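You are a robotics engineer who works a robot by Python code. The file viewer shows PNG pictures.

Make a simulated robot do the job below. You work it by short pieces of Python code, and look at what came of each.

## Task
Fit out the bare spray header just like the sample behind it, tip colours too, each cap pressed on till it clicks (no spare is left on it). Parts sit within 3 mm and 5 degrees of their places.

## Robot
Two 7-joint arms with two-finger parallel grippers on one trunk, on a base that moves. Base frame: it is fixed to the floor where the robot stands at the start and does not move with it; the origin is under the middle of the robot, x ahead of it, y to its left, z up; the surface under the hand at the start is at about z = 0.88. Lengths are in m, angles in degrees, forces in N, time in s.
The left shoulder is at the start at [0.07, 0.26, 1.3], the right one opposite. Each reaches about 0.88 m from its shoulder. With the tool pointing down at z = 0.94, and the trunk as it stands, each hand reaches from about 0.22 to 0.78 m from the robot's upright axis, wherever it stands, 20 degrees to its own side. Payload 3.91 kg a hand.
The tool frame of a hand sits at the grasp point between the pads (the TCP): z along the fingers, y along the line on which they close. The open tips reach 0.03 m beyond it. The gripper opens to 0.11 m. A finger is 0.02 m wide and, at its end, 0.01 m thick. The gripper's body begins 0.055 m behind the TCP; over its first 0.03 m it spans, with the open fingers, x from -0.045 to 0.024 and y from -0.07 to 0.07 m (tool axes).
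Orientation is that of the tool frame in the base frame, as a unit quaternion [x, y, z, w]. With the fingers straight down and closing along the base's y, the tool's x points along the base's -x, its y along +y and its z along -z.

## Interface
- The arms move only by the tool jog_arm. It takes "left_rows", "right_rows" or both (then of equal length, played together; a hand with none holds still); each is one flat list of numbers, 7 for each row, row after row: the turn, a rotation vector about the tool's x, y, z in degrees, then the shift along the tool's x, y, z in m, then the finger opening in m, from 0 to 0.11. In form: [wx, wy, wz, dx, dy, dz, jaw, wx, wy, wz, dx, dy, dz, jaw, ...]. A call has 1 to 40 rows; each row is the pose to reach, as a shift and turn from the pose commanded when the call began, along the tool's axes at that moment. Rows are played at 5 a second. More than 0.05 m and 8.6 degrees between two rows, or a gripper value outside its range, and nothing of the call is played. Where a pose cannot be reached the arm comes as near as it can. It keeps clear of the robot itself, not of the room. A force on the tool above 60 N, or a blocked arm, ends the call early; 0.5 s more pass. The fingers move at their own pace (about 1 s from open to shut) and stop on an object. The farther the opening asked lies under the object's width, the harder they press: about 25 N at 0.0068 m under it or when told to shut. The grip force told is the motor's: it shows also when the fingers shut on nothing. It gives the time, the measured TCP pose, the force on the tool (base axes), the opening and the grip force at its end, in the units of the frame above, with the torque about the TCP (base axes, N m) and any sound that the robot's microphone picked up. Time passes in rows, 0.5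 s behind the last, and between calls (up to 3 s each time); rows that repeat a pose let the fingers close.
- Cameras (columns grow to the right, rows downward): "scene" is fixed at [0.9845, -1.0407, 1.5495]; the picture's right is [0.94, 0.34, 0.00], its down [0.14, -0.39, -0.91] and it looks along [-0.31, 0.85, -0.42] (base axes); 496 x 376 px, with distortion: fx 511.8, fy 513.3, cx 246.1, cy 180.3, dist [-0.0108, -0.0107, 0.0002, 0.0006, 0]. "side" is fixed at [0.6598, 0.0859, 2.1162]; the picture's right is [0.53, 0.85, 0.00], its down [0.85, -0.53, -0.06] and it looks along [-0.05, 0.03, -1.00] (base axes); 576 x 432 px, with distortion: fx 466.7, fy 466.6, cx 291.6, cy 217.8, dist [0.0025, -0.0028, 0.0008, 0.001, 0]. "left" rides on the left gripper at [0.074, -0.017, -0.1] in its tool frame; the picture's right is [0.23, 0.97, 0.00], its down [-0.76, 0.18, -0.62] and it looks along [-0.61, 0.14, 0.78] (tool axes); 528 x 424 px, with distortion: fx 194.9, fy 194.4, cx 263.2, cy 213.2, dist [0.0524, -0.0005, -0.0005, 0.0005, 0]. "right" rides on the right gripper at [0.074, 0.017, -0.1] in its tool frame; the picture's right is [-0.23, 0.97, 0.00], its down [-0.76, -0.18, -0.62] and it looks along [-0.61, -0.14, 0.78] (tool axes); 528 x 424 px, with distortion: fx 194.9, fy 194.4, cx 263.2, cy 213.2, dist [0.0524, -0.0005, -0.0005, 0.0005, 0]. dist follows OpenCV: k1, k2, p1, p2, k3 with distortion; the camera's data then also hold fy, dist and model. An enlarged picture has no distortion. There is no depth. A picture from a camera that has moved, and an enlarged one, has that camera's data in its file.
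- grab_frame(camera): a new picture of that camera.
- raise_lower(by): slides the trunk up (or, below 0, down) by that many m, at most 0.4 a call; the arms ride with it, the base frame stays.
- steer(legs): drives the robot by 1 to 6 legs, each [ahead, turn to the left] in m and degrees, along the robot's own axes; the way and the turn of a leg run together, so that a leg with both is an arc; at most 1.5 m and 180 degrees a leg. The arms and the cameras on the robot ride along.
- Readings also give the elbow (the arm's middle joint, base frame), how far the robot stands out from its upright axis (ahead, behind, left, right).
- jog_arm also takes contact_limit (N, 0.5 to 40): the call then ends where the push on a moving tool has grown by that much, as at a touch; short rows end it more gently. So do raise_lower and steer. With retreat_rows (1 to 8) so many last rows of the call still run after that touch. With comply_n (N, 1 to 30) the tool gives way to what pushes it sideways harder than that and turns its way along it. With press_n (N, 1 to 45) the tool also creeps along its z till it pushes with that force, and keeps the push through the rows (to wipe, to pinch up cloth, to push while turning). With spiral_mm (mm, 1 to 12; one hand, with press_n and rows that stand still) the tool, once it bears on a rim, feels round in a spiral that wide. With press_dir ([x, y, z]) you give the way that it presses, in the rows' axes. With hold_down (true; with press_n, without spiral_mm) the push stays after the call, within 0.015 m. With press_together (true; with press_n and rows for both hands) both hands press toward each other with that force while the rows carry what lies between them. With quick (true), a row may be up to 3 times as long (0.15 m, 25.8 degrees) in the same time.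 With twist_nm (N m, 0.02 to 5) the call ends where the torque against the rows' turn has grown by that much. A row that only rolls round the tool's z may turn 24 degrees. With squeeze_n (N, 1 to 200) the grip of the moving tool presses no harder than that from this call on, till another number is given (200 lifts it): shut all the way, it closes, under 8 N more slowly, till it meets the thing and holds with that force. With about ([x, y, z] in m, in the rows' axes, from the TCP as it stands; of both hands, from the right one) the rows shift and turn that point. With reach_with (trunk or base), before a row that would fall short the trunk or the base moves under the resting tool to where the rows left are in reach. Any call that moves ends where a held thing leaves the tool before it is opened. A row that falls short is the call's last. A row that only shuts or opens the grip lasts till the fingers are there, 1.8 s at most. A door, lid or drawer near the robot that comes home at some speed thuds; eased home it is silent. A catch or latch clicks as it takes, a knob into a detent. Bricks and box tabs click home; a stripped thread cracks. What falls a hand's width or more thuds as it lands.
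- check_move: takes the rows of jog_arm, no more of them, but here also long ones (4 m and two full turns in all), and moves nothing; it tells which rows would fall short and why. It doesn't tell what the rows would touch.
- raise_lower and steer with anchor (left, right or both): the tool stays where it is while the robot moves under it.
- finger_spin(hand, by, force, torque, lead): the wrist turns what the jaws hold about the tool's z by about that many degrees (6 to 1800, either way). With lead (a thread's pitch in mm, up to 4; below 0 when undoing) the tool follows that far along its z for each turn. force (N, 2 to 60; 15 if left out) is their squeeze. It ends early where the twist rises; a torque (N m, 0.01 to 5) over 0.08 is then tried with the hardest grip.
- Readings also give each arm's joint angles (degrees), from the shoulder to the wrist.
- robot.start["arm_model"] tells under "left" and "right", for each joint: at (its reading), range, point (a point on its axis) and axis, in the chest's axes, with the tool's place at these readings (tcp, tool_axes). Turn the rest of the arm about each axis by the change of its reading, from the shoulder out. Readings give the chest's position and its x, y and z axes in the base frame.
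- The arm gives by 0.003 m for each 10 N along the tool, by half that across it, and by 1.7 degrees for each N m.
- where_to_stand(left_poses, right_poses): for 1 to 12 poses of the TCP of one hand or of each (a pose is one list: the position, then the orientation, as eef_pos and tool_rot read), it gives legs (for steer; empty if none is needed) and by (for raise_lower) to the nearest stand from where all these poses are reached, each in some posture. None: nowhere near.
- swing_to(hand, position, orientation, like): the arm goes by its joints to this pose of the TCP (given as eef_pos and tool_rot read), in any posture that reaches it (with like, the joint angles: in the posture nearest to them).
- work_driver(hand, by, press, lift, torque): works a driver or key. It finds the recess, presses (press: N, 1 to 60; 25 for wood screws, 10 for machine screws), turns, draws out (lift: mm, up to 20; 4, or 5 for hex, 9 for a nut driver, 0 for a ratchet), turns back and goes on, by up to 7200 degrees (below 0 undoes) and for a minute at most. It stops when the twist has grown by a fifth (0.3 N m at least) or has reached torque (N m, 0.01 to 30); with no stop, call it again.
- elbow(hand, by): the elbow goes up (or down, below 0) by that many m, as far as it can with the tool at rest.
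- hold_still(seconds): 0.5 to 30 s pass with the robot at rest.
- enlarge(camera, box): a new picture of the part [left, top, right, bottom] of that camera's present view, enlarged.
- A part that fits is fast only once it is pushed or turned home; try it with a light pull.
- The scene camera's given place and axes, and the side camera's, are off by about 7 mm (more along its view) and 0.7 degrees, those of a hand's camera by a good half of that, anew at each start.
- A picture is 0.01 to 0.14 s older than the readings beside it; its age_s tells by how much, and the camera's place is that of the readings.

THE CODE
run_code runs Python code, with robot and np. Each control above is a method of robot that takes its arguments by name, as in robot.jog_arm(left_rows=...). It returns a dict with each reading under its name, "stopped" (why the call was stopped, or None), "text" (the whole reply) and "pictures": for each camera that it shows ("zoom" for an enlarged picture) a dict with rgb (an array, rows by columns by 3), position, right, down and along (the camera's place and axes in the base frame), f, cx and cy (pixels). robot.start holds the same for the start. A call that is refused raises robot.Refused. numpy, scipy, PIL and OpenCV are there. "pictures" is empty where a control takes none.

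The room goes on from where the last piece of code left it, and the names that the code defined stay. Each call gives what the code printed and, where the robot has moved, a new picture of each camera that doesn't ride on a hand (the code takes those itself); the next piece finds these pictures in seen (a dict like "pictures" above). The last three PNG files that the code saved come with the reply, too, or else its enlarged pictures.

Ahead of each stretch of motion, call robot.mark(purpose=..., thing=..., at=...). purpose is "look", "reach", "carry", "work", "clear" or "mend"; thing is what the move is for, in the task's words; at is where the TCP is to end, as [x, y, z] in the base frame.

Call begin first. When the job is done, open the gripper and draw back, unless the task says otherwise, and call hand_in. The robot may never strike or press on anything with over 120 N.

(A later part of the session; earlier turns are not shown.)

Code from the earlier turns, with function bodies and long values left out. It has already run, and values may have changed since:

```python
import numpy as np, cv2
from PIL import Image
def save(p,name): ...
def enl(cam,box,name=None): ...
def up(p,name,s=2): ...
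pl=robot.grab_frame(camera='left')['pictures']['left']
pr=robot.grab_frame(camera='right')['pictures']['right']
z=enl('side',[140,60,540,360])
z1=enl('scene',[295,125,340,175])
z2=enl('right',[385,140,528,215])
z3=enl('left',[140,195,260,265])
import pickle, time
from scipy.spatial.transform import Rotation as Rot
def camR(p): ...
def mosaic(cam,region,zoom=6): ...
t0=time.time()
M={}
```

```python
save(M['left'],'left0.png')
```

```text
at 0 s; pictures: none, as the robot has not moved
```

View /workdir/runs/start0/left0.png

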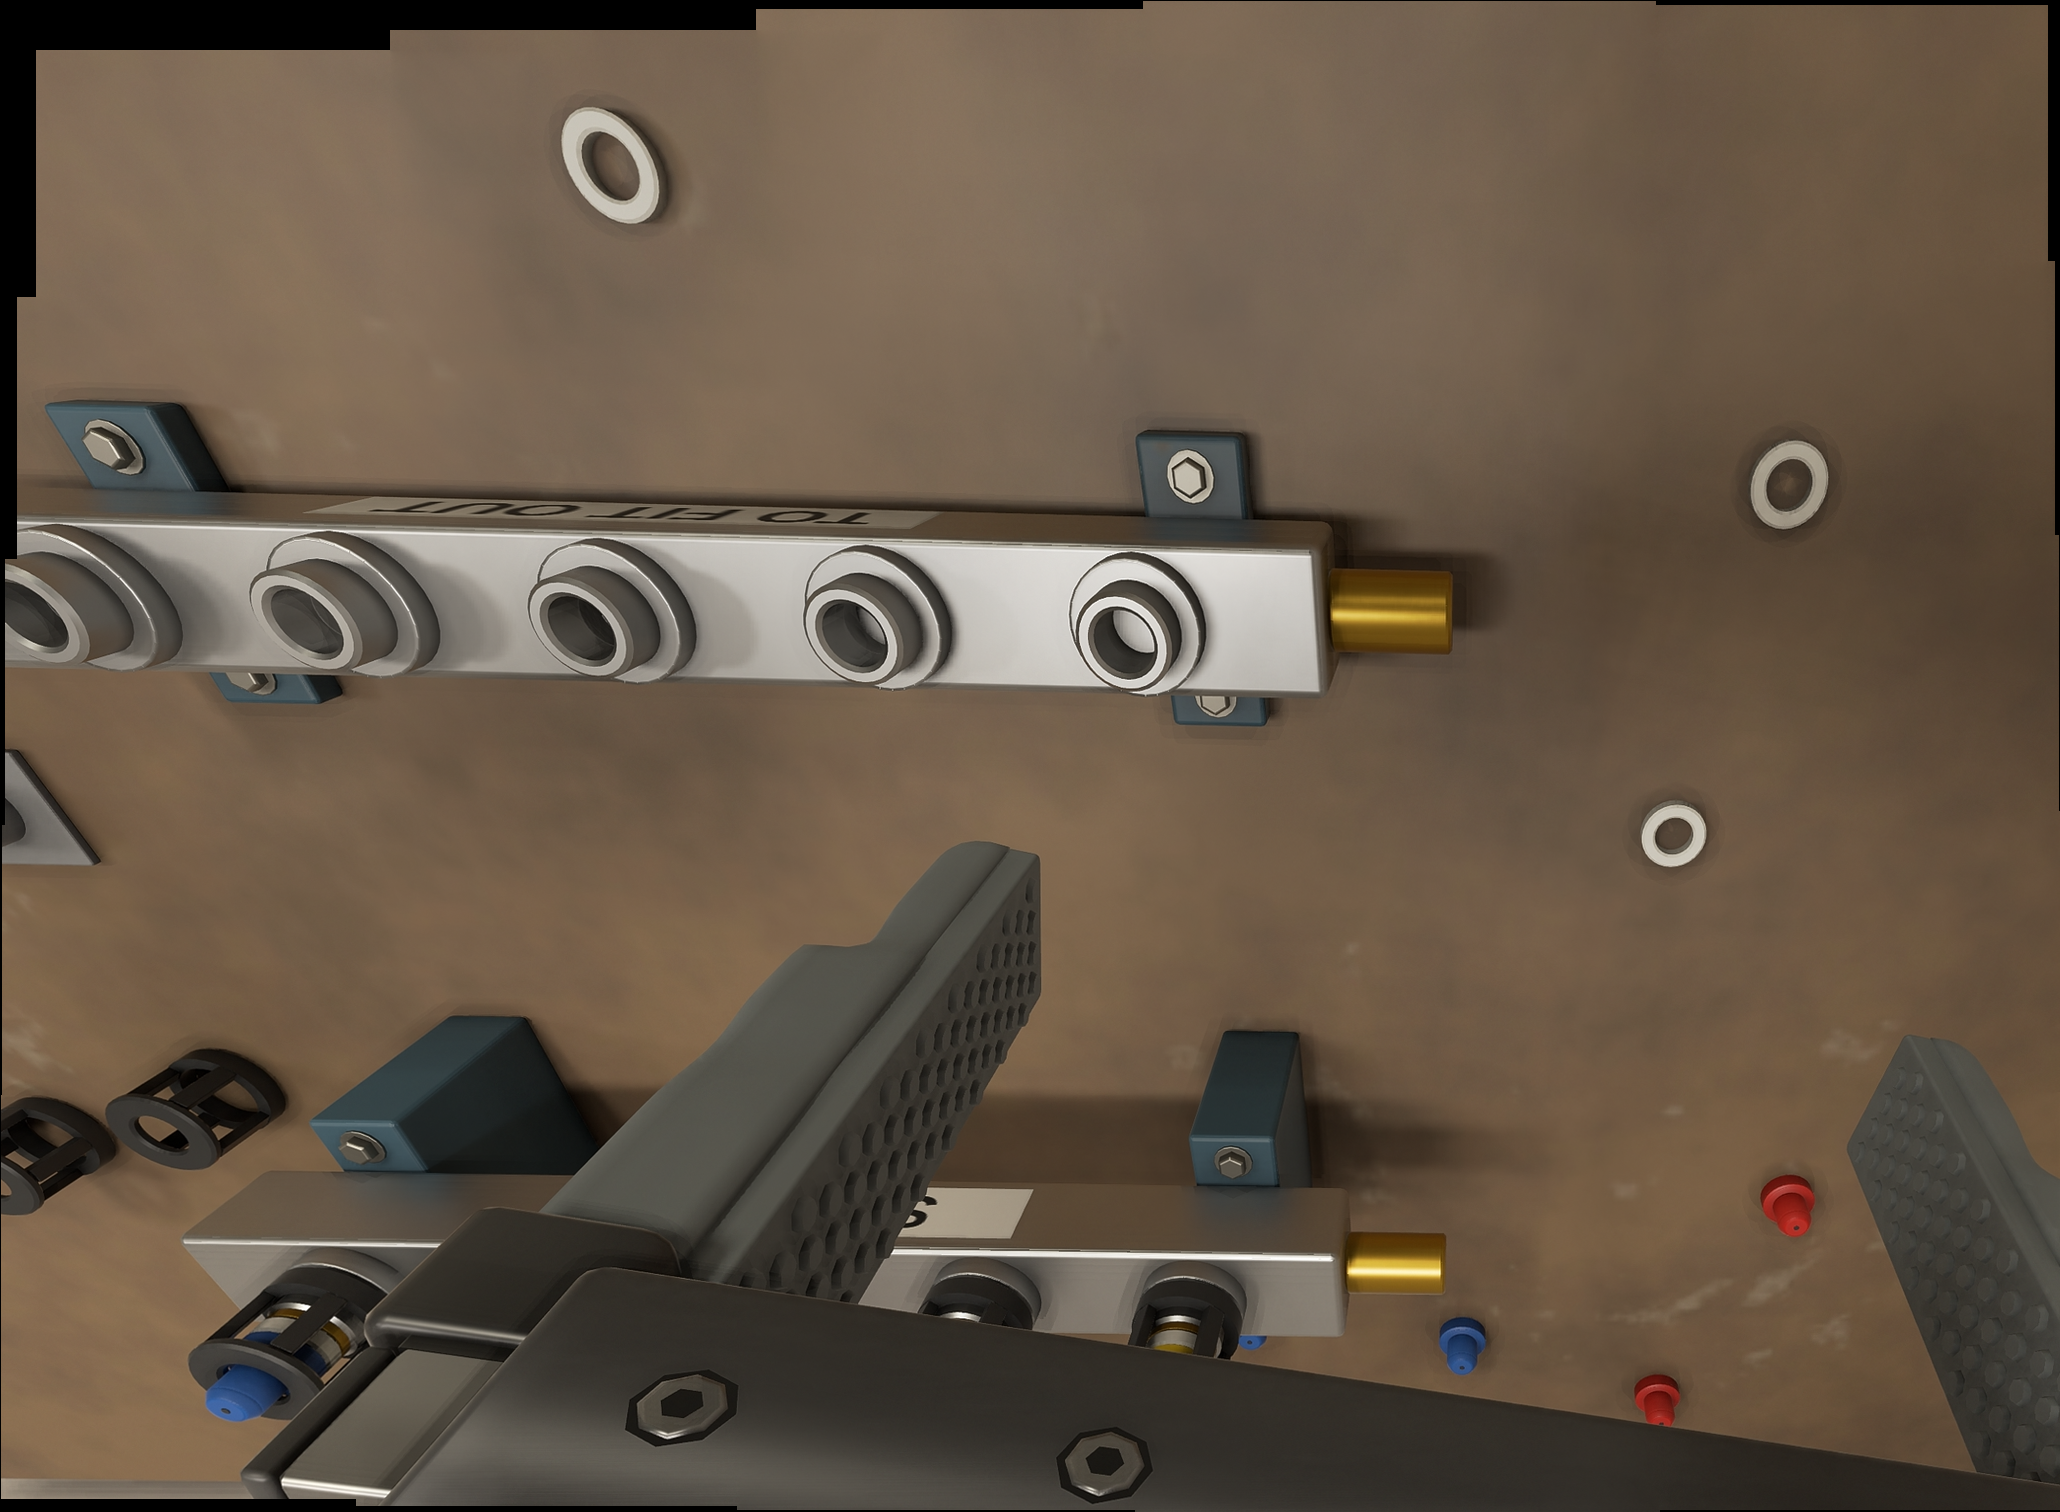

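```python
from scipy.optimize import least_squares
obs0={
'side':dict(N0=(590.5,817),N1=(711,703),N2=(831,590),N3=(951.5,477),N4=(1071.5,363),G0=(680.5,257.5),G1=(704,441.5),G2=(1306,70),G3=(1438,270),G4=(1579,1178),
 Y=(2148,352),R1=(1818.5,418.5),R2=(1954.5,695),B1=(1733,786),B2=(1549,914.5),Gn=(1108.5,1142.5),O=(844,1482),S0=(925,1178),S1=(1057,1052),S2=(1188.5,927),S3=(1319.5,802),S4=(1449.5,678),
 C0=(347,943),C1=(75.5,1129.5),C2=(690.5,1357),C3=(584,1540),C4=(1276,1065),T0=(487.5,1177.5),T1=(409,1252),T2=(330.5,1327),T3=(251.5,1401.5),T4=(172.5,1476.5),
 b0=(536,790),b1=(630,890),b2=(1030.5,325.5),b3=(1124.5,424),b4=(850.5,1128.5),b5=(950,1234),b6=(1370,634.5)),
'scene':dict(N0=(363.5,464),N1=(391.5,395),N2=(416,333),N3=(438.5,274),N4=(459.5,221),G0=(121,384.5),G1=(231,435.5),G2=(453,205),G3=(634,228.5),G4=(1278,449.5),
 Y=(1062,99.5),R1=(929,168.5),R2=(1161.5,207),B1=(1097.5,271.5),B2=(1075,346),Gn=(951,530.5),O=(1019,754.5),S0=(841,292),S1=(847,228),S2=(852,170),S3=(856.5,116),S4=(862,66),
 C0=(230,664),C1=(91,851),C2=(800,725),C3=(858,853),C4=(1007,437),T0=(504.5,711),T1=(488,774),T2=(470.5,842),T3=(452,915),T4=(431.5,993),
 b0=(292,584),b1=(430,592),b3=(519,315),b4=(758,490),b5=(902,500),b6=(793,223)),
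'right':dict(N0=(954,655),N1=(1186,548),N2=(1440,430),N3=(1726,301),B1=(1968,990),B2=(1704,1045),O=(824.5,1271),S0=(1153.5,1275.5),S2=(1607,1140),S3=(1869,1061),
 C0=(585,675),C1=(220.5,787),C2=(756.5,1168),C3=(608,1263.5),T0=(644,974),T1=(542.5,1015),T2=(447,1055),T3=(356,1093),T4=(267,1129.5),b0=(863,542),b4=(1027,1084),b6=(1942,766)),
'left':dict(N1=(304,620),N2=(580,624),N3=(853,632),N4=(1123,642),G1=(610,165),G2=(1789.5,485),G3=(1673.5,836),R1=(1796,1227),R2=(1661,1423),B1=(1462,1367),B2=(1250,1342),S0=(225.5,1411),C2=(162,1132),b0=(104,445),b2=(1189,479),b4=(356,1150),b6=(1231,1166))}
CAL={k:np.zeros(6) for k in ['side','scene','left','right']}  # offsets in camera frame: dt, drot
def pose(p,cal=None):
    c=CAL[p['cam']] if cal is None else cal
    R=camR(p);U,_,Vt=np.linalg.svd(R);R=U@Vt
    return np.array(p['position'])+R@c[:3], R@Rot.from_rotvec(c[3:]).as_matrix()
def proj(p,P,cal=None):
    o,R=pose(p,cal);q=(np.asarray(P)-o)@R
    return np.stack([p['f']*q[...,0]/q[...,2]+p['cx'],p['f']*q[...,1]/q[...,2]+p['cy']],-1)
def ray(p,uv,cal=None):
    o,R=pose(p,cal);uv=np.asarray(uv,float)
    d=np.stack([(uv[...,0]-p['cx'])/p['f'],(uv[...,1]-p['cy'])/p['f'],np.ones(uv.shape[:-1])],-1)@R.T
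    return o,d/np.linalg.norm(d,axis=-1,keepdims=True)
def onz(p,uv,z,cal=None):
    o,d=ray(p,uv,cal);return o+d*((z-o[2])/d[...,2])[...,None]
names=list(obs0['side'])
P0=np.array([onz(M['side'],obs0['side'][n],0.91) for n in names])
cams=list(CAL)
groups=[['N0','N1','N2','N3','N4'],['G0','G1','G2','G3','G4'],['Y','R1','R2','B1','B2','Gn','O'],['S0','S1','S2','S3','S4'],['C0','C1','C2','C3','C4'],['T0','T1','T2','T3','T4']]
def res(x):
    cal=x[:24].reshape(4,6);P=x[24:].reshape(-1,3);r=[]
    for i,c in enumerate(cams):
        idx=[names.index(n) for n in obs0[c]]
        r.append(((proj(M[c],P[idx],cal[i])-np.array(list(obs0[c].values())))/1.0).ravel())
        s=(0.005,0.007) if i<2 else (0.0025,0.004)
        r.append(cal[i,:3]/s[0]);r.append(cal[i,3:]/s[1])
    for g in groups:
        z=P[[names.index(n) for n in g],2];r.append((z-z.mean())/0.0002)
    return np.concatenate(r)
s=least_squares(res,np.r_[np.zeros(24),P0.ravel()],loss='soft_l1',x_scale=0.001)
cal=s.x[:24].reshape(4,6);P=dict(zip(names,s.x[24:].reshape(-1,3)))
np.set_printoptions(precision=4,suppress=True,linewidth=150)
for i,c in enumerate(cams):
    CAL[c]=cal[i];e=np.array([proj(M[c],P[n])-obs0[c][n] for n in obs0[c]]);print(c,cal[i,:3]*1000,np.degrees(cal[i,3:]),'rms',np.sqrt((e**2).mean()))
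for n in names:print(n,P[n])
```

```text
side [ 2.4483 -0.3467  1.8686] [-0.3361  0.3577 -0.2803] rms 0.7399171546688597
scene [-2.8102  2.8316  0.0837] [-0.0205 -0.6288  0.2058] rms 0.539068950538727
left [ 0.9213  1.0077 -5.8489] [0.0599 0.1102 0.1464] rms 0.3046121601695101
right [-0.4959  0.1737  2.9286] [ 0.032  -0.2537 -0.0448] rms 0.6608209497036506
N0 [0.5406 0.0437 0.955 ]
N1 [0.5262 0.1119 0.9551]
N2 [0.5118 0.1798 0.9548]
N3 [0.4979 0.2478 0.955 ]
N4 [0.4848 0.3154 0.955 ]
G0 [0.3438 0.2059 0.8898]
G1 [0.4194 0.1715 0.8898]
G2 [0.4184 0.4867 0.8898]
G3 [0.5259 0.488  0.8898]
G4 [0.8962 0.3253 0.8898]
Y [0.7217 0.7272 0.9077]
R1 [0.6703 0.5884 0.9076]
R2 [0.8034 0.5729 0.9077]
B1 [0.7857 0.4697 0.9077]
B2 [0.7905 0.3718 0.9076]
Gn [0.7728 0.1581 0.9077]
O [ 0.8354 -0.0146  0.9077]
S0 [0.7346 0.0838 1.0477]
S1 [0.7205 0.1515 1.0476]
S2 [0.7067 0.2195 1.0477]
S3 [0.6927 0.2876 1.0477]
S4 [0.6789 0.3554 1.0477]
C0 [ 0.5284 -0.0731  0.9192]
C1 [ 0.5353 -0.2123  0.9193]
C2 [ 0.7547 -0.0409  0.9192]
C3 [ 0.7961 -0.1193  0.9193]
C4 [0.7818 0.2356 0.9192]
T0 [ 0.645  -0.0737  0.9214]
T1 [ 0.6541 -0.1184  0.9213]
T2 [ 0.6634 -0.1629  0.9213]
T3 [ 0.6726 -0.2074  0.9213]
T4 [ 0.6817 -0.2522  0.9214]
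b0 [0.5129 0.0281 0.8997]
b1 [0.5714 0.0403 0.9006]
b2 [0.4537 0.3197 0.9013]
b3 [0.5117 0.3314 0.9002]
b4 [0.7071 0.068  0.9596]
b5 [0.7653 0.08   0.9598]
b6 [0.6477 0.359  0.9596]
at 0 s; pictures: none, as the robot has not moved
```

```python
def elev(p,xy,z0,z1,half=0.022,ppm=12,grid=True):
    o,R=pose(p);d=np.array([xy[0]-o[0],xy[1]-o[1],0]);d/=np.linalg.norm(d);r=np.cross(d,[0,0,1])
    us=np.arange(-half*1000,half*1000,1/ppm)/1000;zs=np.arange(z1*1000,z0*1000,-1/ppm)/1000
    U,Z=np.meshgrid(us,zs);Q=np.array([xy[0],xy[1],0])+U[...,None]*r;Q[...,2]=Z
    uv=proj(p,Q).astype(np.float32)
    im=cv2.remap(p['rgb'],uv[...,0],uv[...,1],cv2.INTER_CUBIC)
    im=np.clip(255*(im/255.)**0.7,0,255).astype(np.uint8).copy()
    if grid:
        for zz in np.arange(np.ceil(z0*200)*5,z1*1000,5):
            y=int((z1*1000-zz)*ppm);cv2.line(im,(0,y),(40,y),(0,255,255),1);cv2.line(im,(im.shape[1]-40,y),(im.shape[1],y),(0,255,255),1);cv2.putText(im,'%d'%zz,(0,y-2),0,0.45,(0,255,255),1)
        for u in range(-20,21,5):
            x=int((u+half*1000)*ppm);cv2.line(im,(x,0),(x,25),(0,255,255),1);cv2.line(im,(x,im.shape[0]-25),(x,im.shape[0]),(0,255,255),1)
    return im
sc=M['scene']
row1=np.hstack([elev(sc,P['T4'],0.875,0.93),elev(sc,P['O'],0.875,0.93),elev(sc,P['C3'],0.875,0.93),elev(sc,P['G4'],0.875,0.93)])
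Image.fromarray(row1).save('a.png')
row2=np.hstack([elev(sc,P['N0'],0.925,0.995),elev(sc,P['S0'],0.985,1.055)[:840]]);Image.fromarray(row2).save('b.png')
print(row1.shape,row2.shape)
```

```text
(660, 2112, 3) (840, 1056, 3)
at 0 s; pictures: b.png
```

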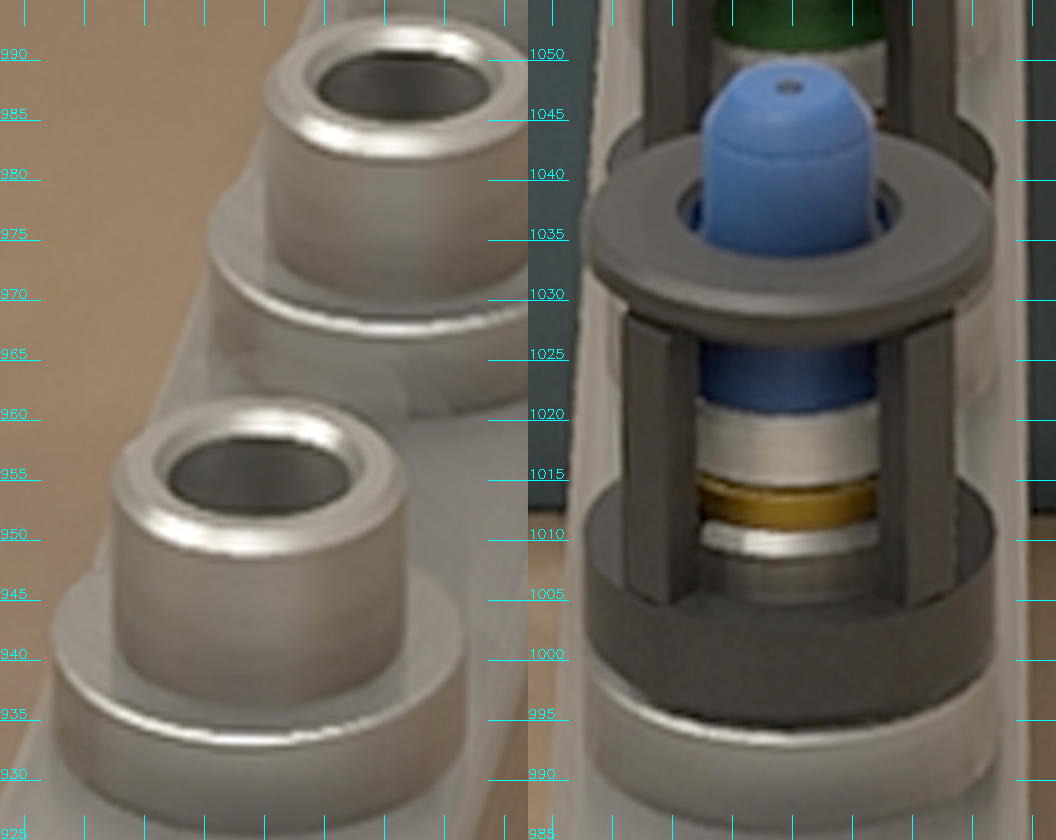

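View /workdir/runs/start0/a.png

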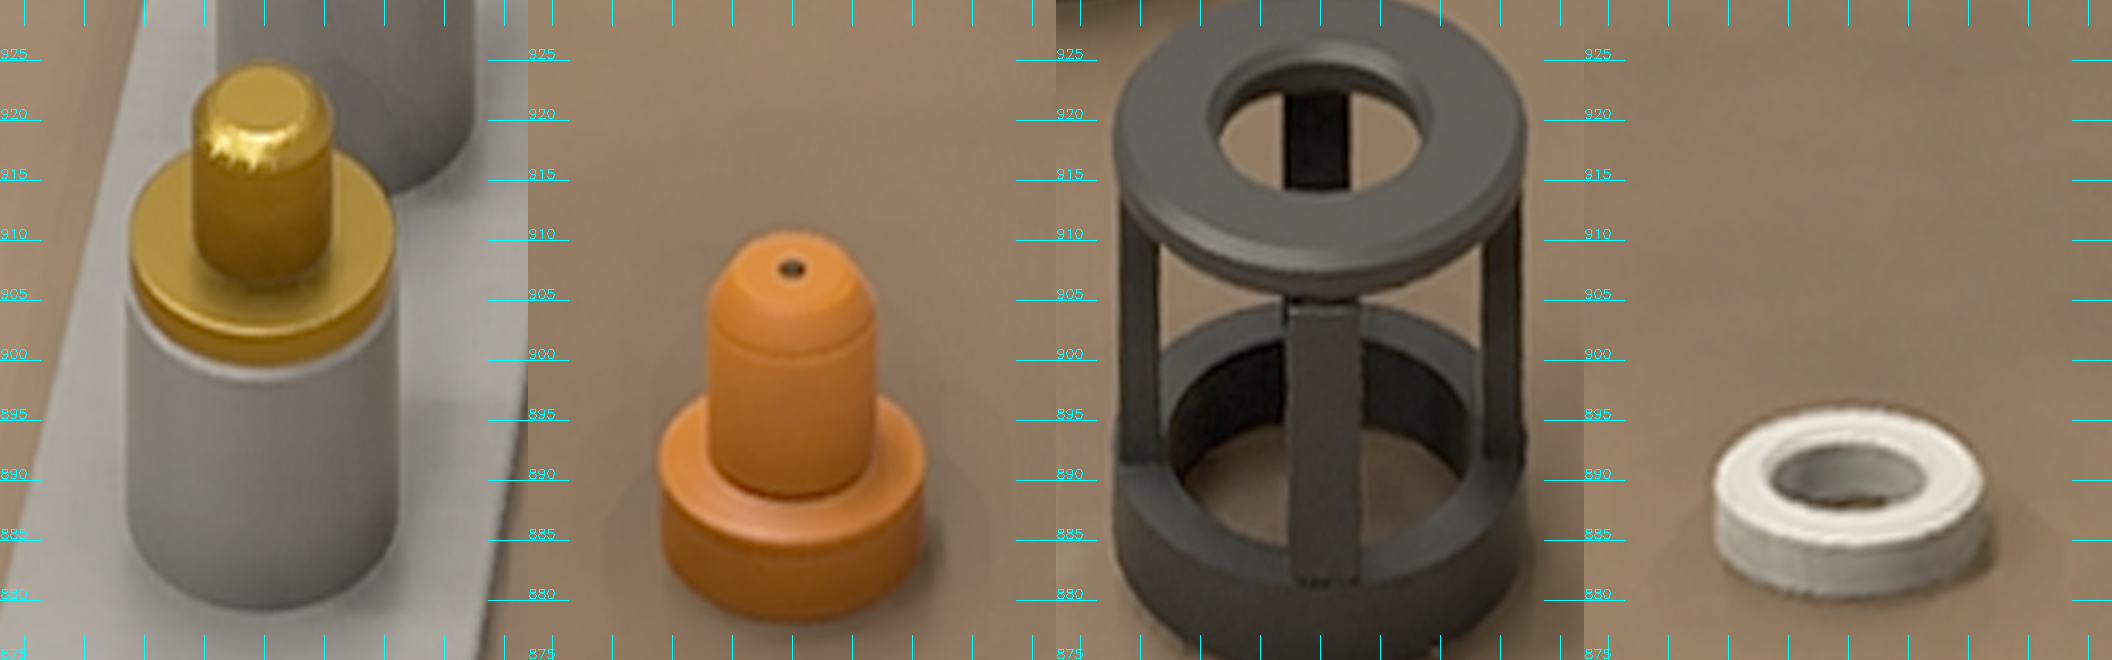

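```python
g1=enl('scene',[140,0,290,115]);g1['cam']='scene';up(g1,'a.png')
g2=enl('scene',[0,0,250,376]);g2['cam']='scene';up(g2,'b.png')
g3=enl('side',[0,0,300,260]);g3['cam']='side';up(g3,'c.png')
th=np.arctan2(*( (P['S4']-P['S0'])[[0,1]]*[-1,1]));print(np.degrees(th))
Rt=np.array([[np.cos(th),np.sin(th),0],[-np.sin(th),np.cos(th),0],[0,0,1]])
def tb(p):return Rt@np.asarray(p)
for uv in [(548,270),(838,0),(165,632),(2000,2),(2217,222),(2217,715),(1280,1622)]:print(uv,onz(M['side'],uv,0.885),tb(onz(M['side'],uv,0.885)))
for n in names:print(n,tb(P[n]))
```

```text
11.584929144011836
(548, 270) [0.3164 0.1534 0.885 ] [0.3408 0.0868 0.885 ]
(838, 0) [0.2805 0.3275 0.885 ] [0.3406 0.2644 0.885 ]
(165, 632) [ 0.3652 -0.0745  0.885 ] [ 0.3428 -0.1464  0.885 ]
(2000, 2) [0.5553 0.7697 0.885 ] [0.6985 0.6425 0.885 ]
(2217, 222) [0.6901 0.7976 0.885 ] [0.8363 0.6428 0.885 ]
(2217, 715) [0.8748 0.6761 0.885 ] [0.9927 0.4866 0.885 ]
(1280, 1622) [0.9897 0.1123 0.885 ] [ 0.9921 -0.0887  0.885 ]
N0 [ 0.5383 -0.0657  0.955 ]
N1 [0.538  0.004  0.9551]
N2 [0.5374 0.0733 0.9548]
N3 [0.5375 0.1428 0.955 ]
N4 [0.5383 0.2116 0.955 ]
G0 [0.3782 0.1326 0.8898]
G1 [0.4453 0.0837 0.8898]
G2 [0.5076 0.3928 0.8898]
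G3 [0.6132 0.3725 0.8898]
G4 [0.9433 0.1387 0.8898]
Y [0.8531 0.5674 0.9077]
R1 [0.7748 0.4418 0.9076]
R2 [0.9021 0.3999 0.9077]
B1 [0.864  0.3023 0.9077]
B2 [0.8491 0.2054 0.9076]
Gn [ 0.7888 -0.0003  0.9077]
O [ 0.8155 -0.1821  0.9077]
S0 [ 0.7364 -0.0654  1.0477]
S1 [0.7362 0.0038 1.0476]
S2 [0.7364 0.0731 1.0477]
S3 [0.7363 0.1426 1.0477]
S4 [0.7364 0.2119 1.0477]
C0 [ 0.503  -0.1777  0.9192]
C1 [ 0.4818 -0.3154  0.9193]
C2 [ 0.7311 -0.1916  0.9192]
C3 [ 0.756  -0.2767  0.9193]
C4 [0.8132 0.0738 0.9192]
T0 [ 0.617  -0.2017  0.9214]
T1 [ 0.617  -0.2473  0.9213]
T2 [ 0.6171 -0.2928  0.9213]
T3 [ 0.6172 -0.3383  0.9213]
T4 [ 0.6172 -0.3839  0.9214]
b0 [ 0.5081 -0.0754  0.8997]
b1 [ 0.5679 -0.0752  0.9006]
b2 [0.5086 0.2221 0.9013]
b3 [0.5679 0.2219 0.9002]
b4 [ 0.7063 -0.0754  0.9596]
b5 [ 0.7658 -0.0753  0.9598]
b6 [0.7066 0.2216 0.9596]
at 0 s; pictures: a.png, b.png, c.png
```

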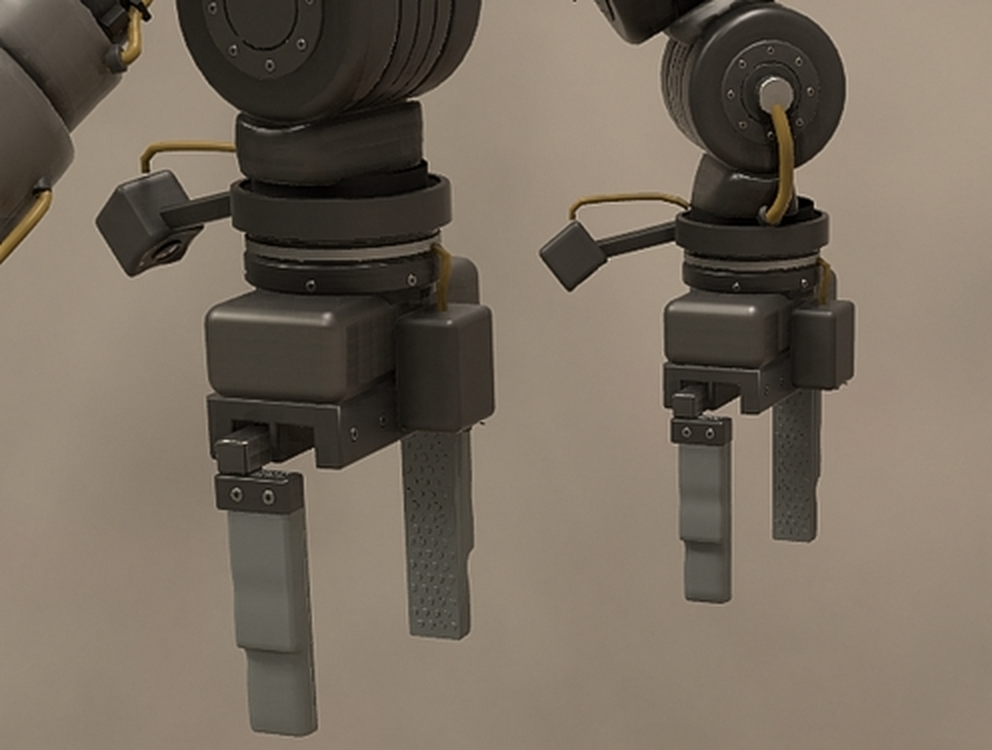

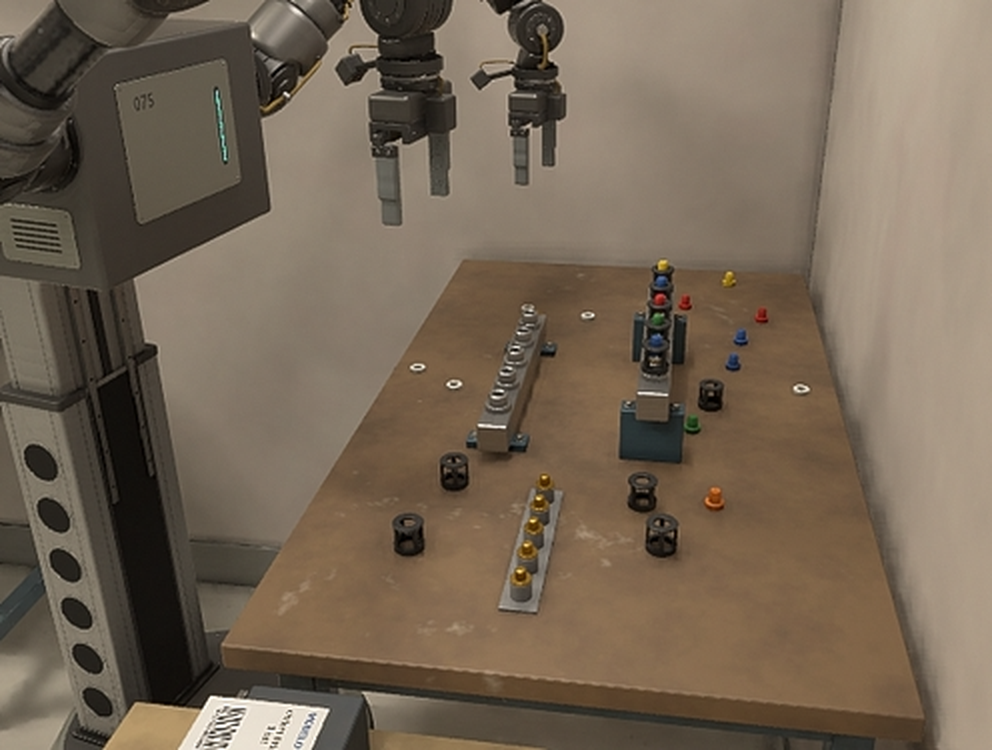

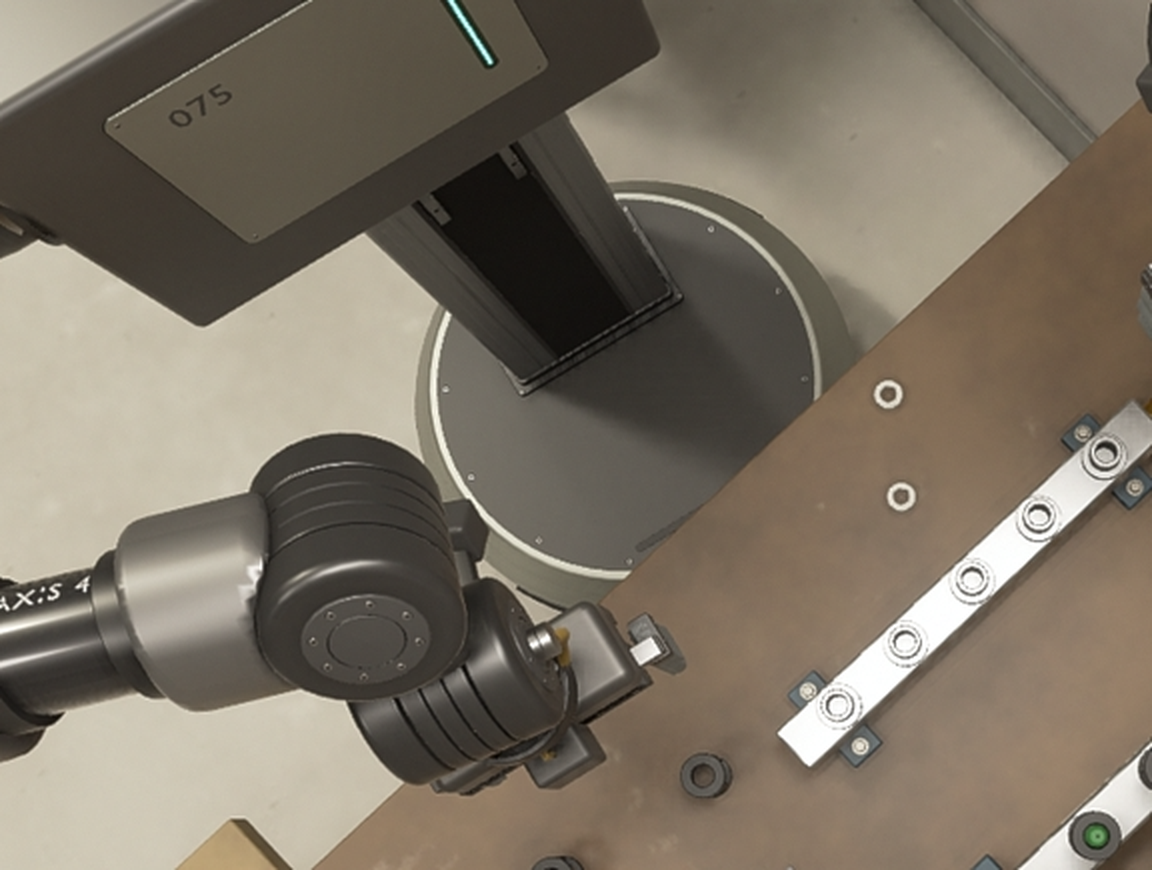

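```python
def gam(p,g=0.55):
    q=dict(p);q['rgb']=(255*(p['rgb']/255.)**g).astype(np.uint8);return q
g4=enl('scene',[60,290,190,376]);g4['cam']='scene';up(gam(g4),'a.png')
g5=enl('scene',[370,300,496,376]);g5['cam']='scene';up(gam(g5),'b.png')
g6=enl('right',[60,0,280,160]);g6['cam']='right';up(gam(g6),'c.png')
def down_q(yaw):  # yaw = direction of tool x in base (deg)
    a=np.radians(yaw);x=np.array([np.cos(a),np.sin(a),0]);z=np.array([0,0,-1.]);return np.array([x,np.cross(z,x),z]).T
def pl(p,yaw):return list(p)+list(Rot.from_matrix(down_q(yaw)).as_quat())
for n in ['G4','Y','Gn']:
  for yaw in (191,101,-79,11):
    r=robot.where_to_stand(left_poses=[pl([*P[n][:2],0.917],yaw)])
    print(n,yaw,r['text'])
```

```text
G4 191 legs: [[0.3, 0.0]]
by: -0.1
G4 101 legs: [[0.3, 0.0]]
by: -0.1
G4 -79 legs: [[0.3, 0.0]]
by: -0.1
G4 11 legs: [[0.3, 0.0]]
by: -0.1
Y 191 legs: [[0.0, 45.0], [0.3182, 0.0], [0.0, -45.0]]
by: 0.0
Y 101 legs: [[0.0, 45.0], [0.3182, 0.0], [0.0, -45.0]]
by: 0.0
Y -79 legs: [[0.0, 45.0], [0.3182, 0.0], [0.0, -45.0]]
by: 0.0
Y 11 legs: [[0.0, 45.0], [0.3182, 0.0], [0.0, -45.0]]
by: 0.0
Gn 191 legs: [[0.225, 0.0]]
by: 0.0
Gn 101 legs: [[0.225, 0.0]]
by: 0.0
Gn -79 legs: [[0.225, 0.0]]
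by: 0.0
Gn 11 legs: [[0.225, 0.0]]
by: 0.0
at 0 s; pictures: scene, side, a.png, b.png, c.png
```

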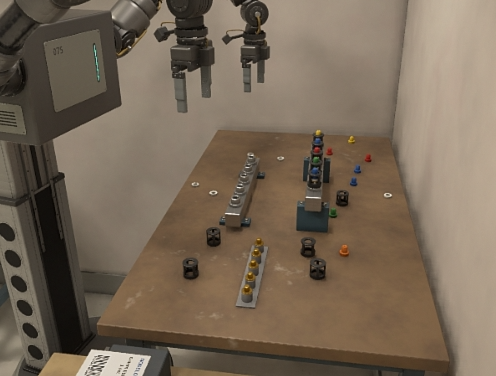

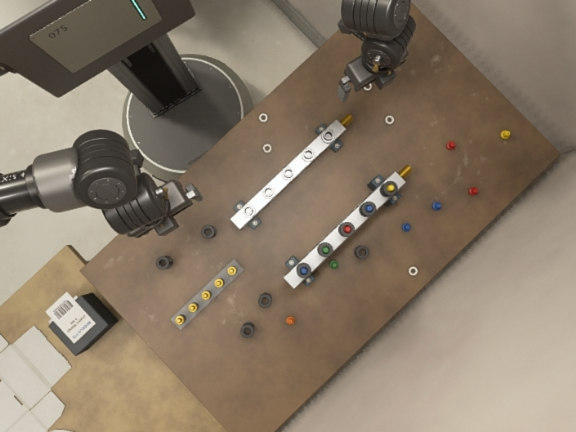

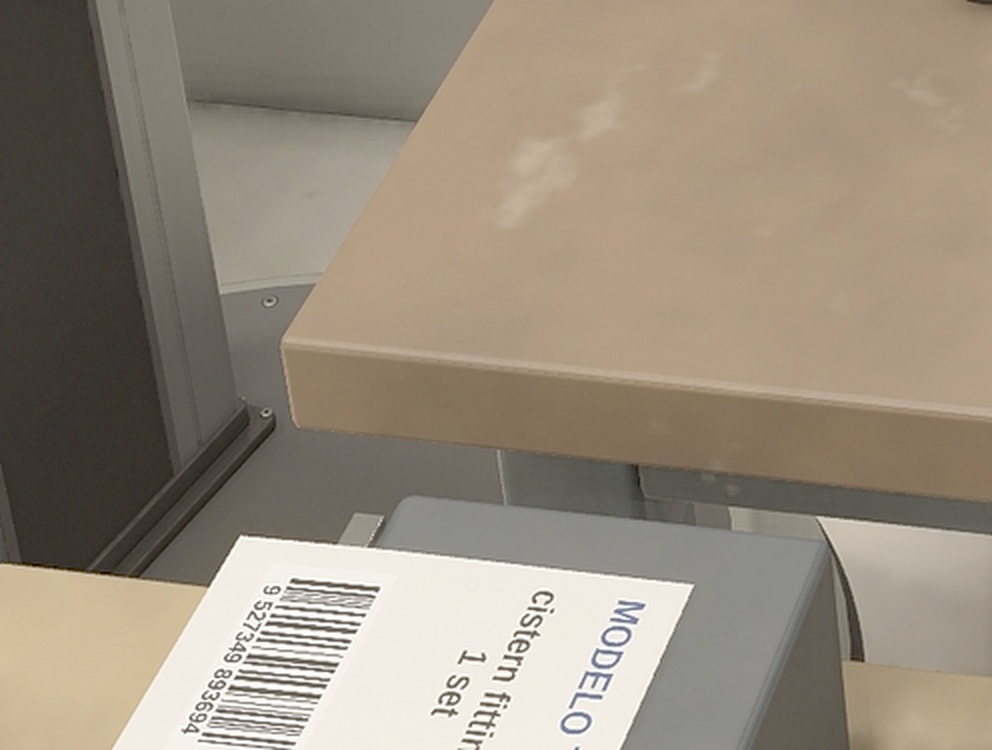

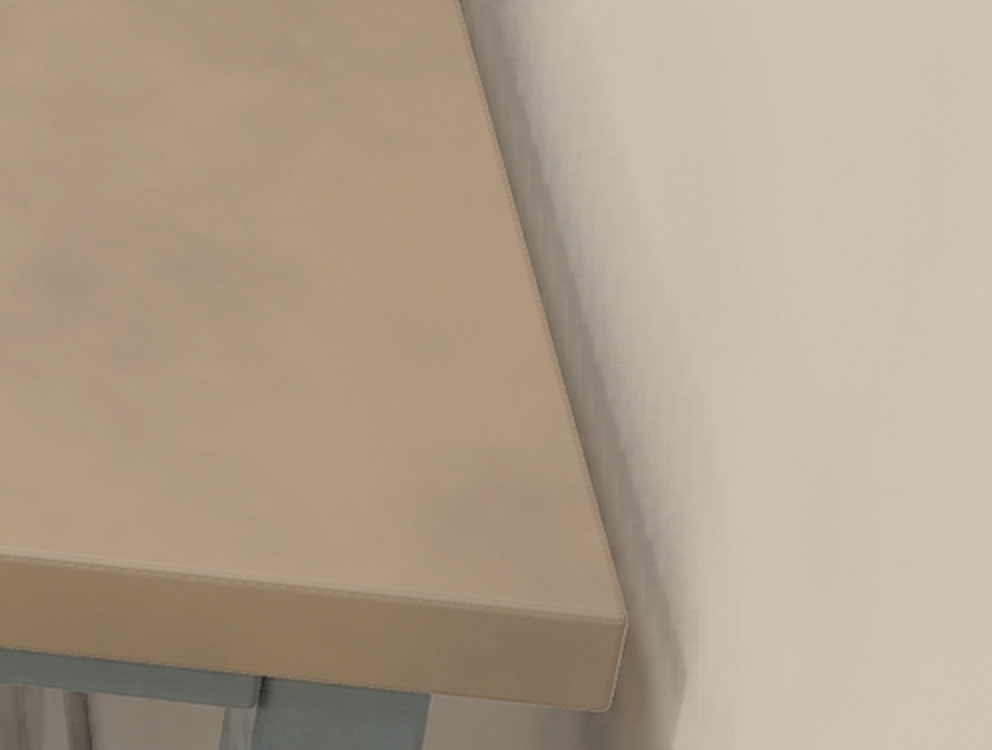

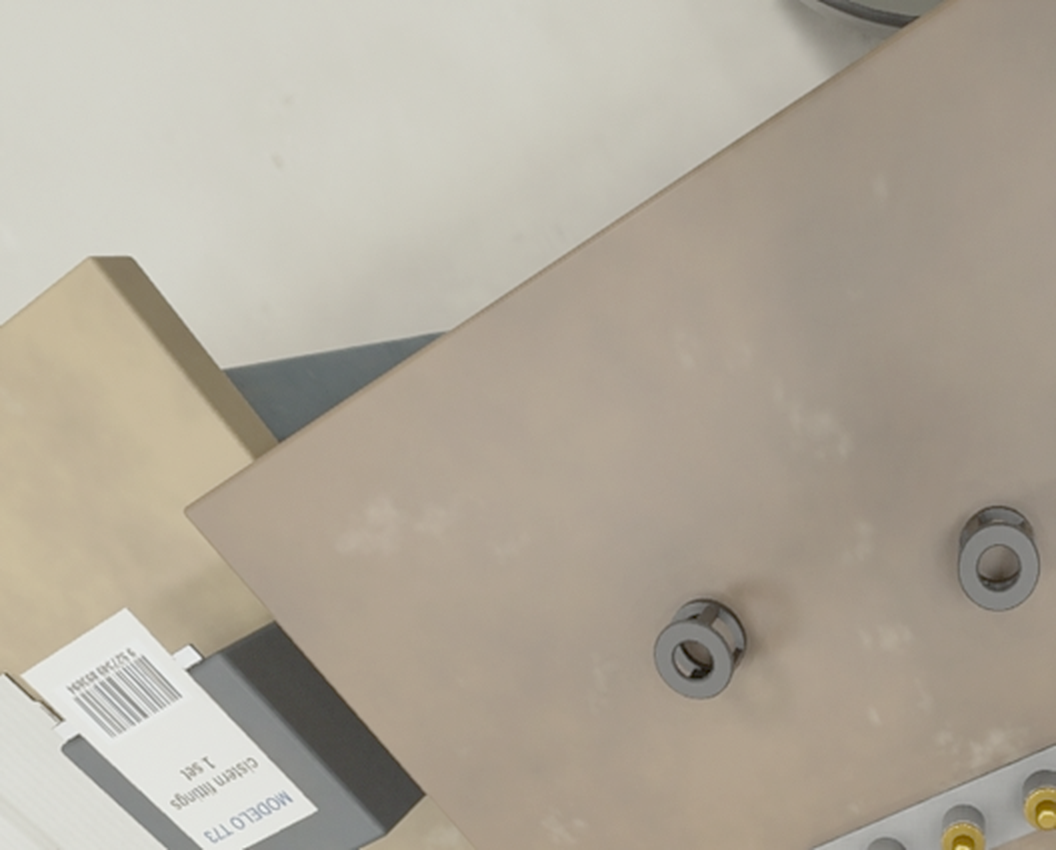

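```python
g4=enl('scene',[150,335,260,376]);g4['cam']='scene';up(gam(g4),'a.png')
g5=enl('scene',[250,340,380,376]);g5['cam']='scene';up(gam(g5),'b.png')
# column and chest from g2 (scene) and g3 (side), coordinates in 2x pictures
def tri(pairs):
    A=np.zeros((3,3));b=np.zeros(3)
    for p,uv in pairs:
        o,d=ray(p,uv);W=np.eye(3)-np.outer(d,d);A+=W;b+=W@o
    X=np.linalg.solve(A,b);return X,[np.round(proj(p,X)-uv,1) for p,uv in pairs]
h=lambda u,v:np.array([u-0.5,v-0.5])/2
print('chest lower front right',tri([(g2,h(108,288)),(g3,h(203,325))]))
print('chest lower front left',tri([(g2,h(270,208)),(g3,h(660,50))]))
print('column foot left',tri([(g2,h(218,668)),(g3,h(680,296))]))
for uv in [(160,345),(200,355),(250,360),(300,365),(350,370)]:
    b=dict(robot.start['pictures']['scene'],cam='scene')
    print(uv,[tb(onz(b,uv,z)) for z in (0.3,0.15,0)])
```

```text
chest lower front right (array([ 0.1347, -0.1668,  1.1257]), [array([0.1, 0. ]), array([-0.1, -0.1])])
chest lower front left (array([0.1336, 0.1758, 1.1268]), [array([0.4, 0.1]), array([-0.7, -0.5])])
column foot left (array([-0.0527,  0.1164,  0.2611]), [array([-0.3, -0. ]), array([0.3, 0.2])])
(160, 345) [array([0.2402, 0.0703, 0.3   ]), array([0.1785, 0.2254, 0.15  ]), array([0.1168, 0.3804, 0.    ])]
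(200, 355) [array([0.387 , 0.0449, 0.3   ]), array([0.3429, 0.1969, 0.15  ]), array([0.2989, 0.3489, 0.    ])]
(250, 360) [array([0.5555, 0.0473, 0.3   ]), array([0.5317, 0.1996, 0.15  ]), array([0.508 , 0.3519, 0.    ])]
(300, 365) [array([0.7196, 0.0497, 0.3   ]), array([0.7156, 0.2023, 0.15  ]), array([0.7116, 0.3548, 0.    ])]
(350, 370) [array([0.8796, 0.052 , 0.3   ]), array([0.8949, 0.2048, 0.15  ]), array([0.9101, 0.3577, 0.    ])]
at 0 s; pictures: a.png, b.png
```

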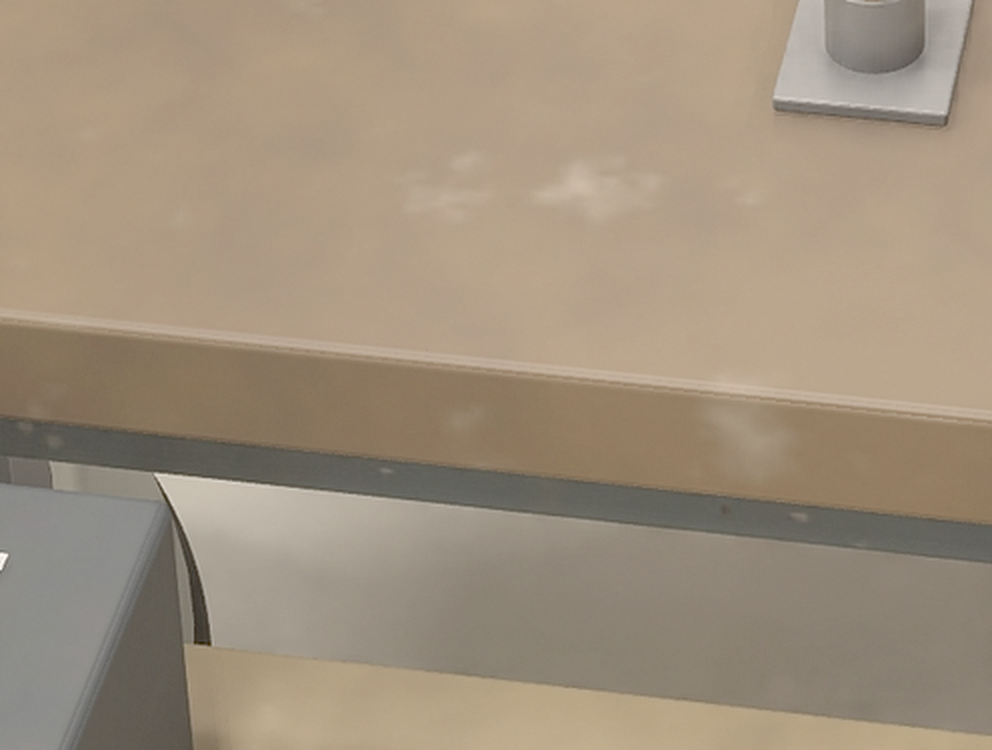

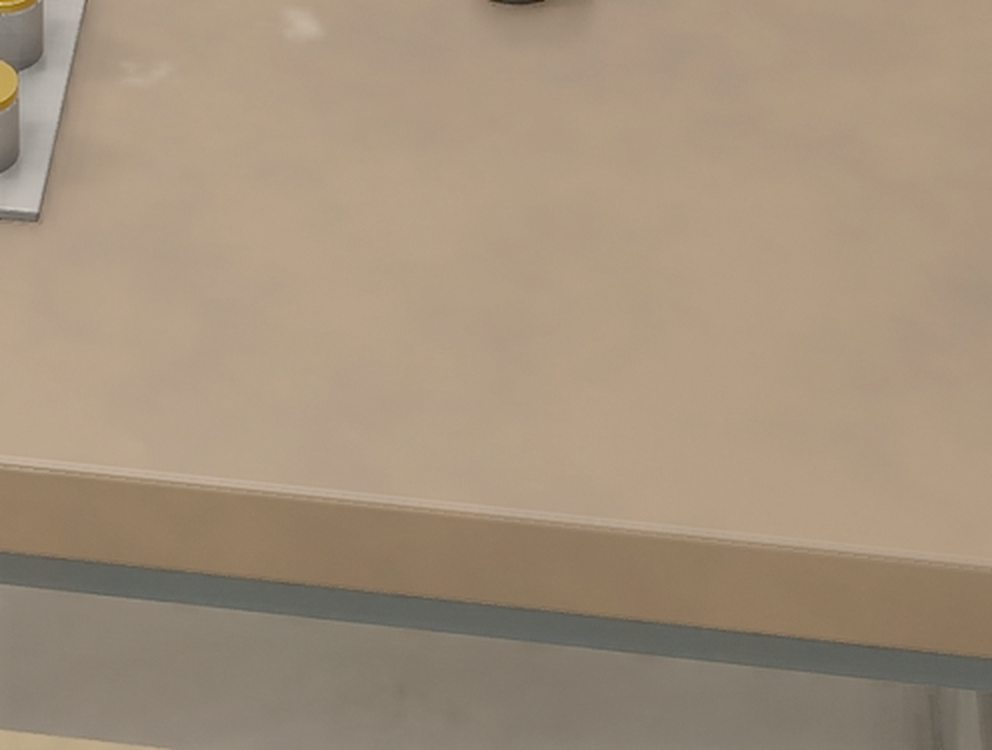

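```python
AM=robot.start['arm_model']
def rodr(ax,a):
    K=np.array([[0,-ax[2],ax[1]],[ax[2],0,-ax[0]],[-ax[1],ax[0],0]]);return np.eye(3)+np.sin(a)*K+(1-np.cos(a))*K@K
ARM={}
for hnd in AM:
    m=AM[hnd];ax=np.array(m['axis']);ax/=np.linalg.norm(ax,axis=1,keepdims=True)
    T=np.array(m['tool_axes']).T;U,_,Vt=np.linalg.svd(T)
    ARM[hnd]=dict(q0=np.radians(m['at']),ax=ax,pt=np.array(m['point']),tcp=np.array(m['tcp']),R=U@Vt,lim=np.radians(m['range']))
def fk(hnd,q):
    A=ARM[hnd];R=np.eye(3);t=np.zeros(3);pts=[];axs=[]
    for i in range(7):
        pts.append(R@A['pt'][i]+t);axs.append(R@A['ax'][i])
        Ri=rodr(A['ax'][i],q[i]-A['q0'][i]);t=t+R@(A['pt'][i]-Ri@A['pt'][i]);R=R@Ri
    return R@A['tcp']+t,R@A['R'],np.array(pts),np.array(axs)
def ik(hnd,p,R,q,it=60,center=0.0,marg=np.radians(3)):
    A=ARM[hnd];lo,hi=A['lim'][:,0]+marg,A['lim'][:,1]-marg;q=np.clip(q.copy(),lo,hi);mid=(lo+hi)/2
    for k in range(it):
        t,Rc,pts,axs=fk(hnd,q)
        e=np.r_[p-t,0.2*Rot.from_matrix(R@Rc.T).as_rotvec()]
        if np.linalg.norm(e)<1e-4 and (center==0 or k>25):break
        J=np.vstack([np.cross(axs,t-pts).T,0.2*axs.T]);w=np.ones(7)
        for _ in range(3):
            Jw=J*w;Ji=Jw.T@np.linalg.inv(Jw@Jw.T+1e-4*np.eye(6));dq=Ji@e
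            if center and k<=20:
                g=-((q-mid)/(hi-lo)*2)**5*center*w;dq=dq+g-Ji@(Jw@g)
            bad=((q<=lo)&(dq<0))|((q>=hi)&(dq>0))
            if not bad.any():break
            w[bad]=0
        n=np.abs(dq).max();q=np.clip(q+dq*min(1,0.35/max(n,1e-9)),lo,hi)
    t,Rc,pts,axs=fk(hnd,q);e=np.r_[p-t,0.2*Rot.from_matrix(R@Rc.T).as_rotvec()]
    return q,np.linalg.norm(e),pts
for hnd in ARM:
    t,R,pts,axs=fk(hnd,np.zeros(7));print(hnd,t,'\n',R,'\n',np.hstack([pts,axs]))
```

```text
left [ 0.0697  0.2601 -0.8779] 
 [[-1.     -0.0001 -0.    ]
 [-0.0001  1.      0.0001]
 [ 0.      0.0001 -1.    ]] 
 [[ 0.0698  0.1876  0.0001  0.     -1.     -0.0001]
 [ 0.0698  0.26    0.0001  1.      0.      0.0001]
 [ 0.0697  0.26   -0.1134 -0.0001 -0.0002  1.    ]
 [ 0.1008  0.2601 -0.3783  0.     -1.     -0.0002]
 [ 0.0698  0.2601 -0.6103  1.      0.      0.    ]
 [ 0.0697  0.2601 -0.6879  0.     -1.     -0.0001]
 [ 0.0697  0.2601 -0.7429  0.     -0.0001  1.    ]]
right [ 0.0697 -0.2603 -0.8779] 
 [[-1.      0.0001  0.0002]
 [ 0.0001  1.     -0.    ]
 [-0.0002 -0.     -1.    ]] 
 [[ 0.0698 -0.188   0.0001  0.     -1.     -0.0001]
 [ 0.0697 -0.2603  0.0001 -1.      0.     -0.0002]
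 [ 0.0698 -0.2603 -0.1134  0.0002  0.     -1.    ]
 [ 0.1008 -0.2603 -0.3783 -0.     -1.     -0.    ]
 [ 0.0698 -0.2603 -0.6104 -1.     -0.     -0.0002]
 [ 0.0698 -0.2603 -0.6879 -0.     -1.      0.    ]
 [ 0.0697 -0.2603 -0.7429  0.0002 -0.     -1.    ]]
at 0 s; pictures: none, as the robot has not moved
```

```python
for uv in [(912,0),(1068,162)]:print('left wall foot',tb(onz(g3,h(*uv),0.0)))
for uv in [(185,583),(255,588)]:print('left wall foot (scene)',tb(onz(g2,h(*uv),0.0)))
# wall corner in scene: vertical line
for uv in [(838,5),(812,270)]:
    o,d=ray(g2,h(*uv));o=tb(o);d=tb(d)
    print([ (o+d*(s_-o[1])/d[1]) for s_ in (0.66,0.7,0.75,0.8)])
for hnd in ARM:
    t,R,pts,axs=fk(hnd,ARM[hnd]['q0']);print(hnd,[tb(p+[0,0,1.3]) for p in pts[[1,3,4,5]]])
```

```text
left wall foot [-0.2124  0.6681  0.    ]
left wall foot [0.1032 0.6673 0.    ]
left wall foot (scene) [-0.3939  0.6711  0.    ]
left wall foot (scene) [-0.215   0.6776  0.    ]
[array([0.9996, 0.66  , 1.3634]), array([1.0048, 0.7   , 1.3594]), array([1.0114, 0.75  , 1.3546]), array([1.018 , 0.8   , 1.3497])]
[array([1.0088, 0.66  , 0.8888]), array([1.0143, 0.7   , 0.8748]), array([1.0211, 0.75  , 0.8573]), array([1.0279, 0.8   , 0.8397])]
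left [array([0.1206, 0.2407, 1.3001]), array([0.3463, 0.4381, 1.5329]), array([0.4983, 0.2911, 1.4323]), array([0.5327, 0.3042, 1.3641])]
right [array([ 0.0161, -0.269 ,  1.3   ]), array([ 0.3149, -0.364 ,  1.5141]), array([ 0.4282, -0.159 ,  1.5106]), array([ 0.4697, -0.1732,  1.4467])]
at 0 s; pictures: none, as the robot has not moved
```

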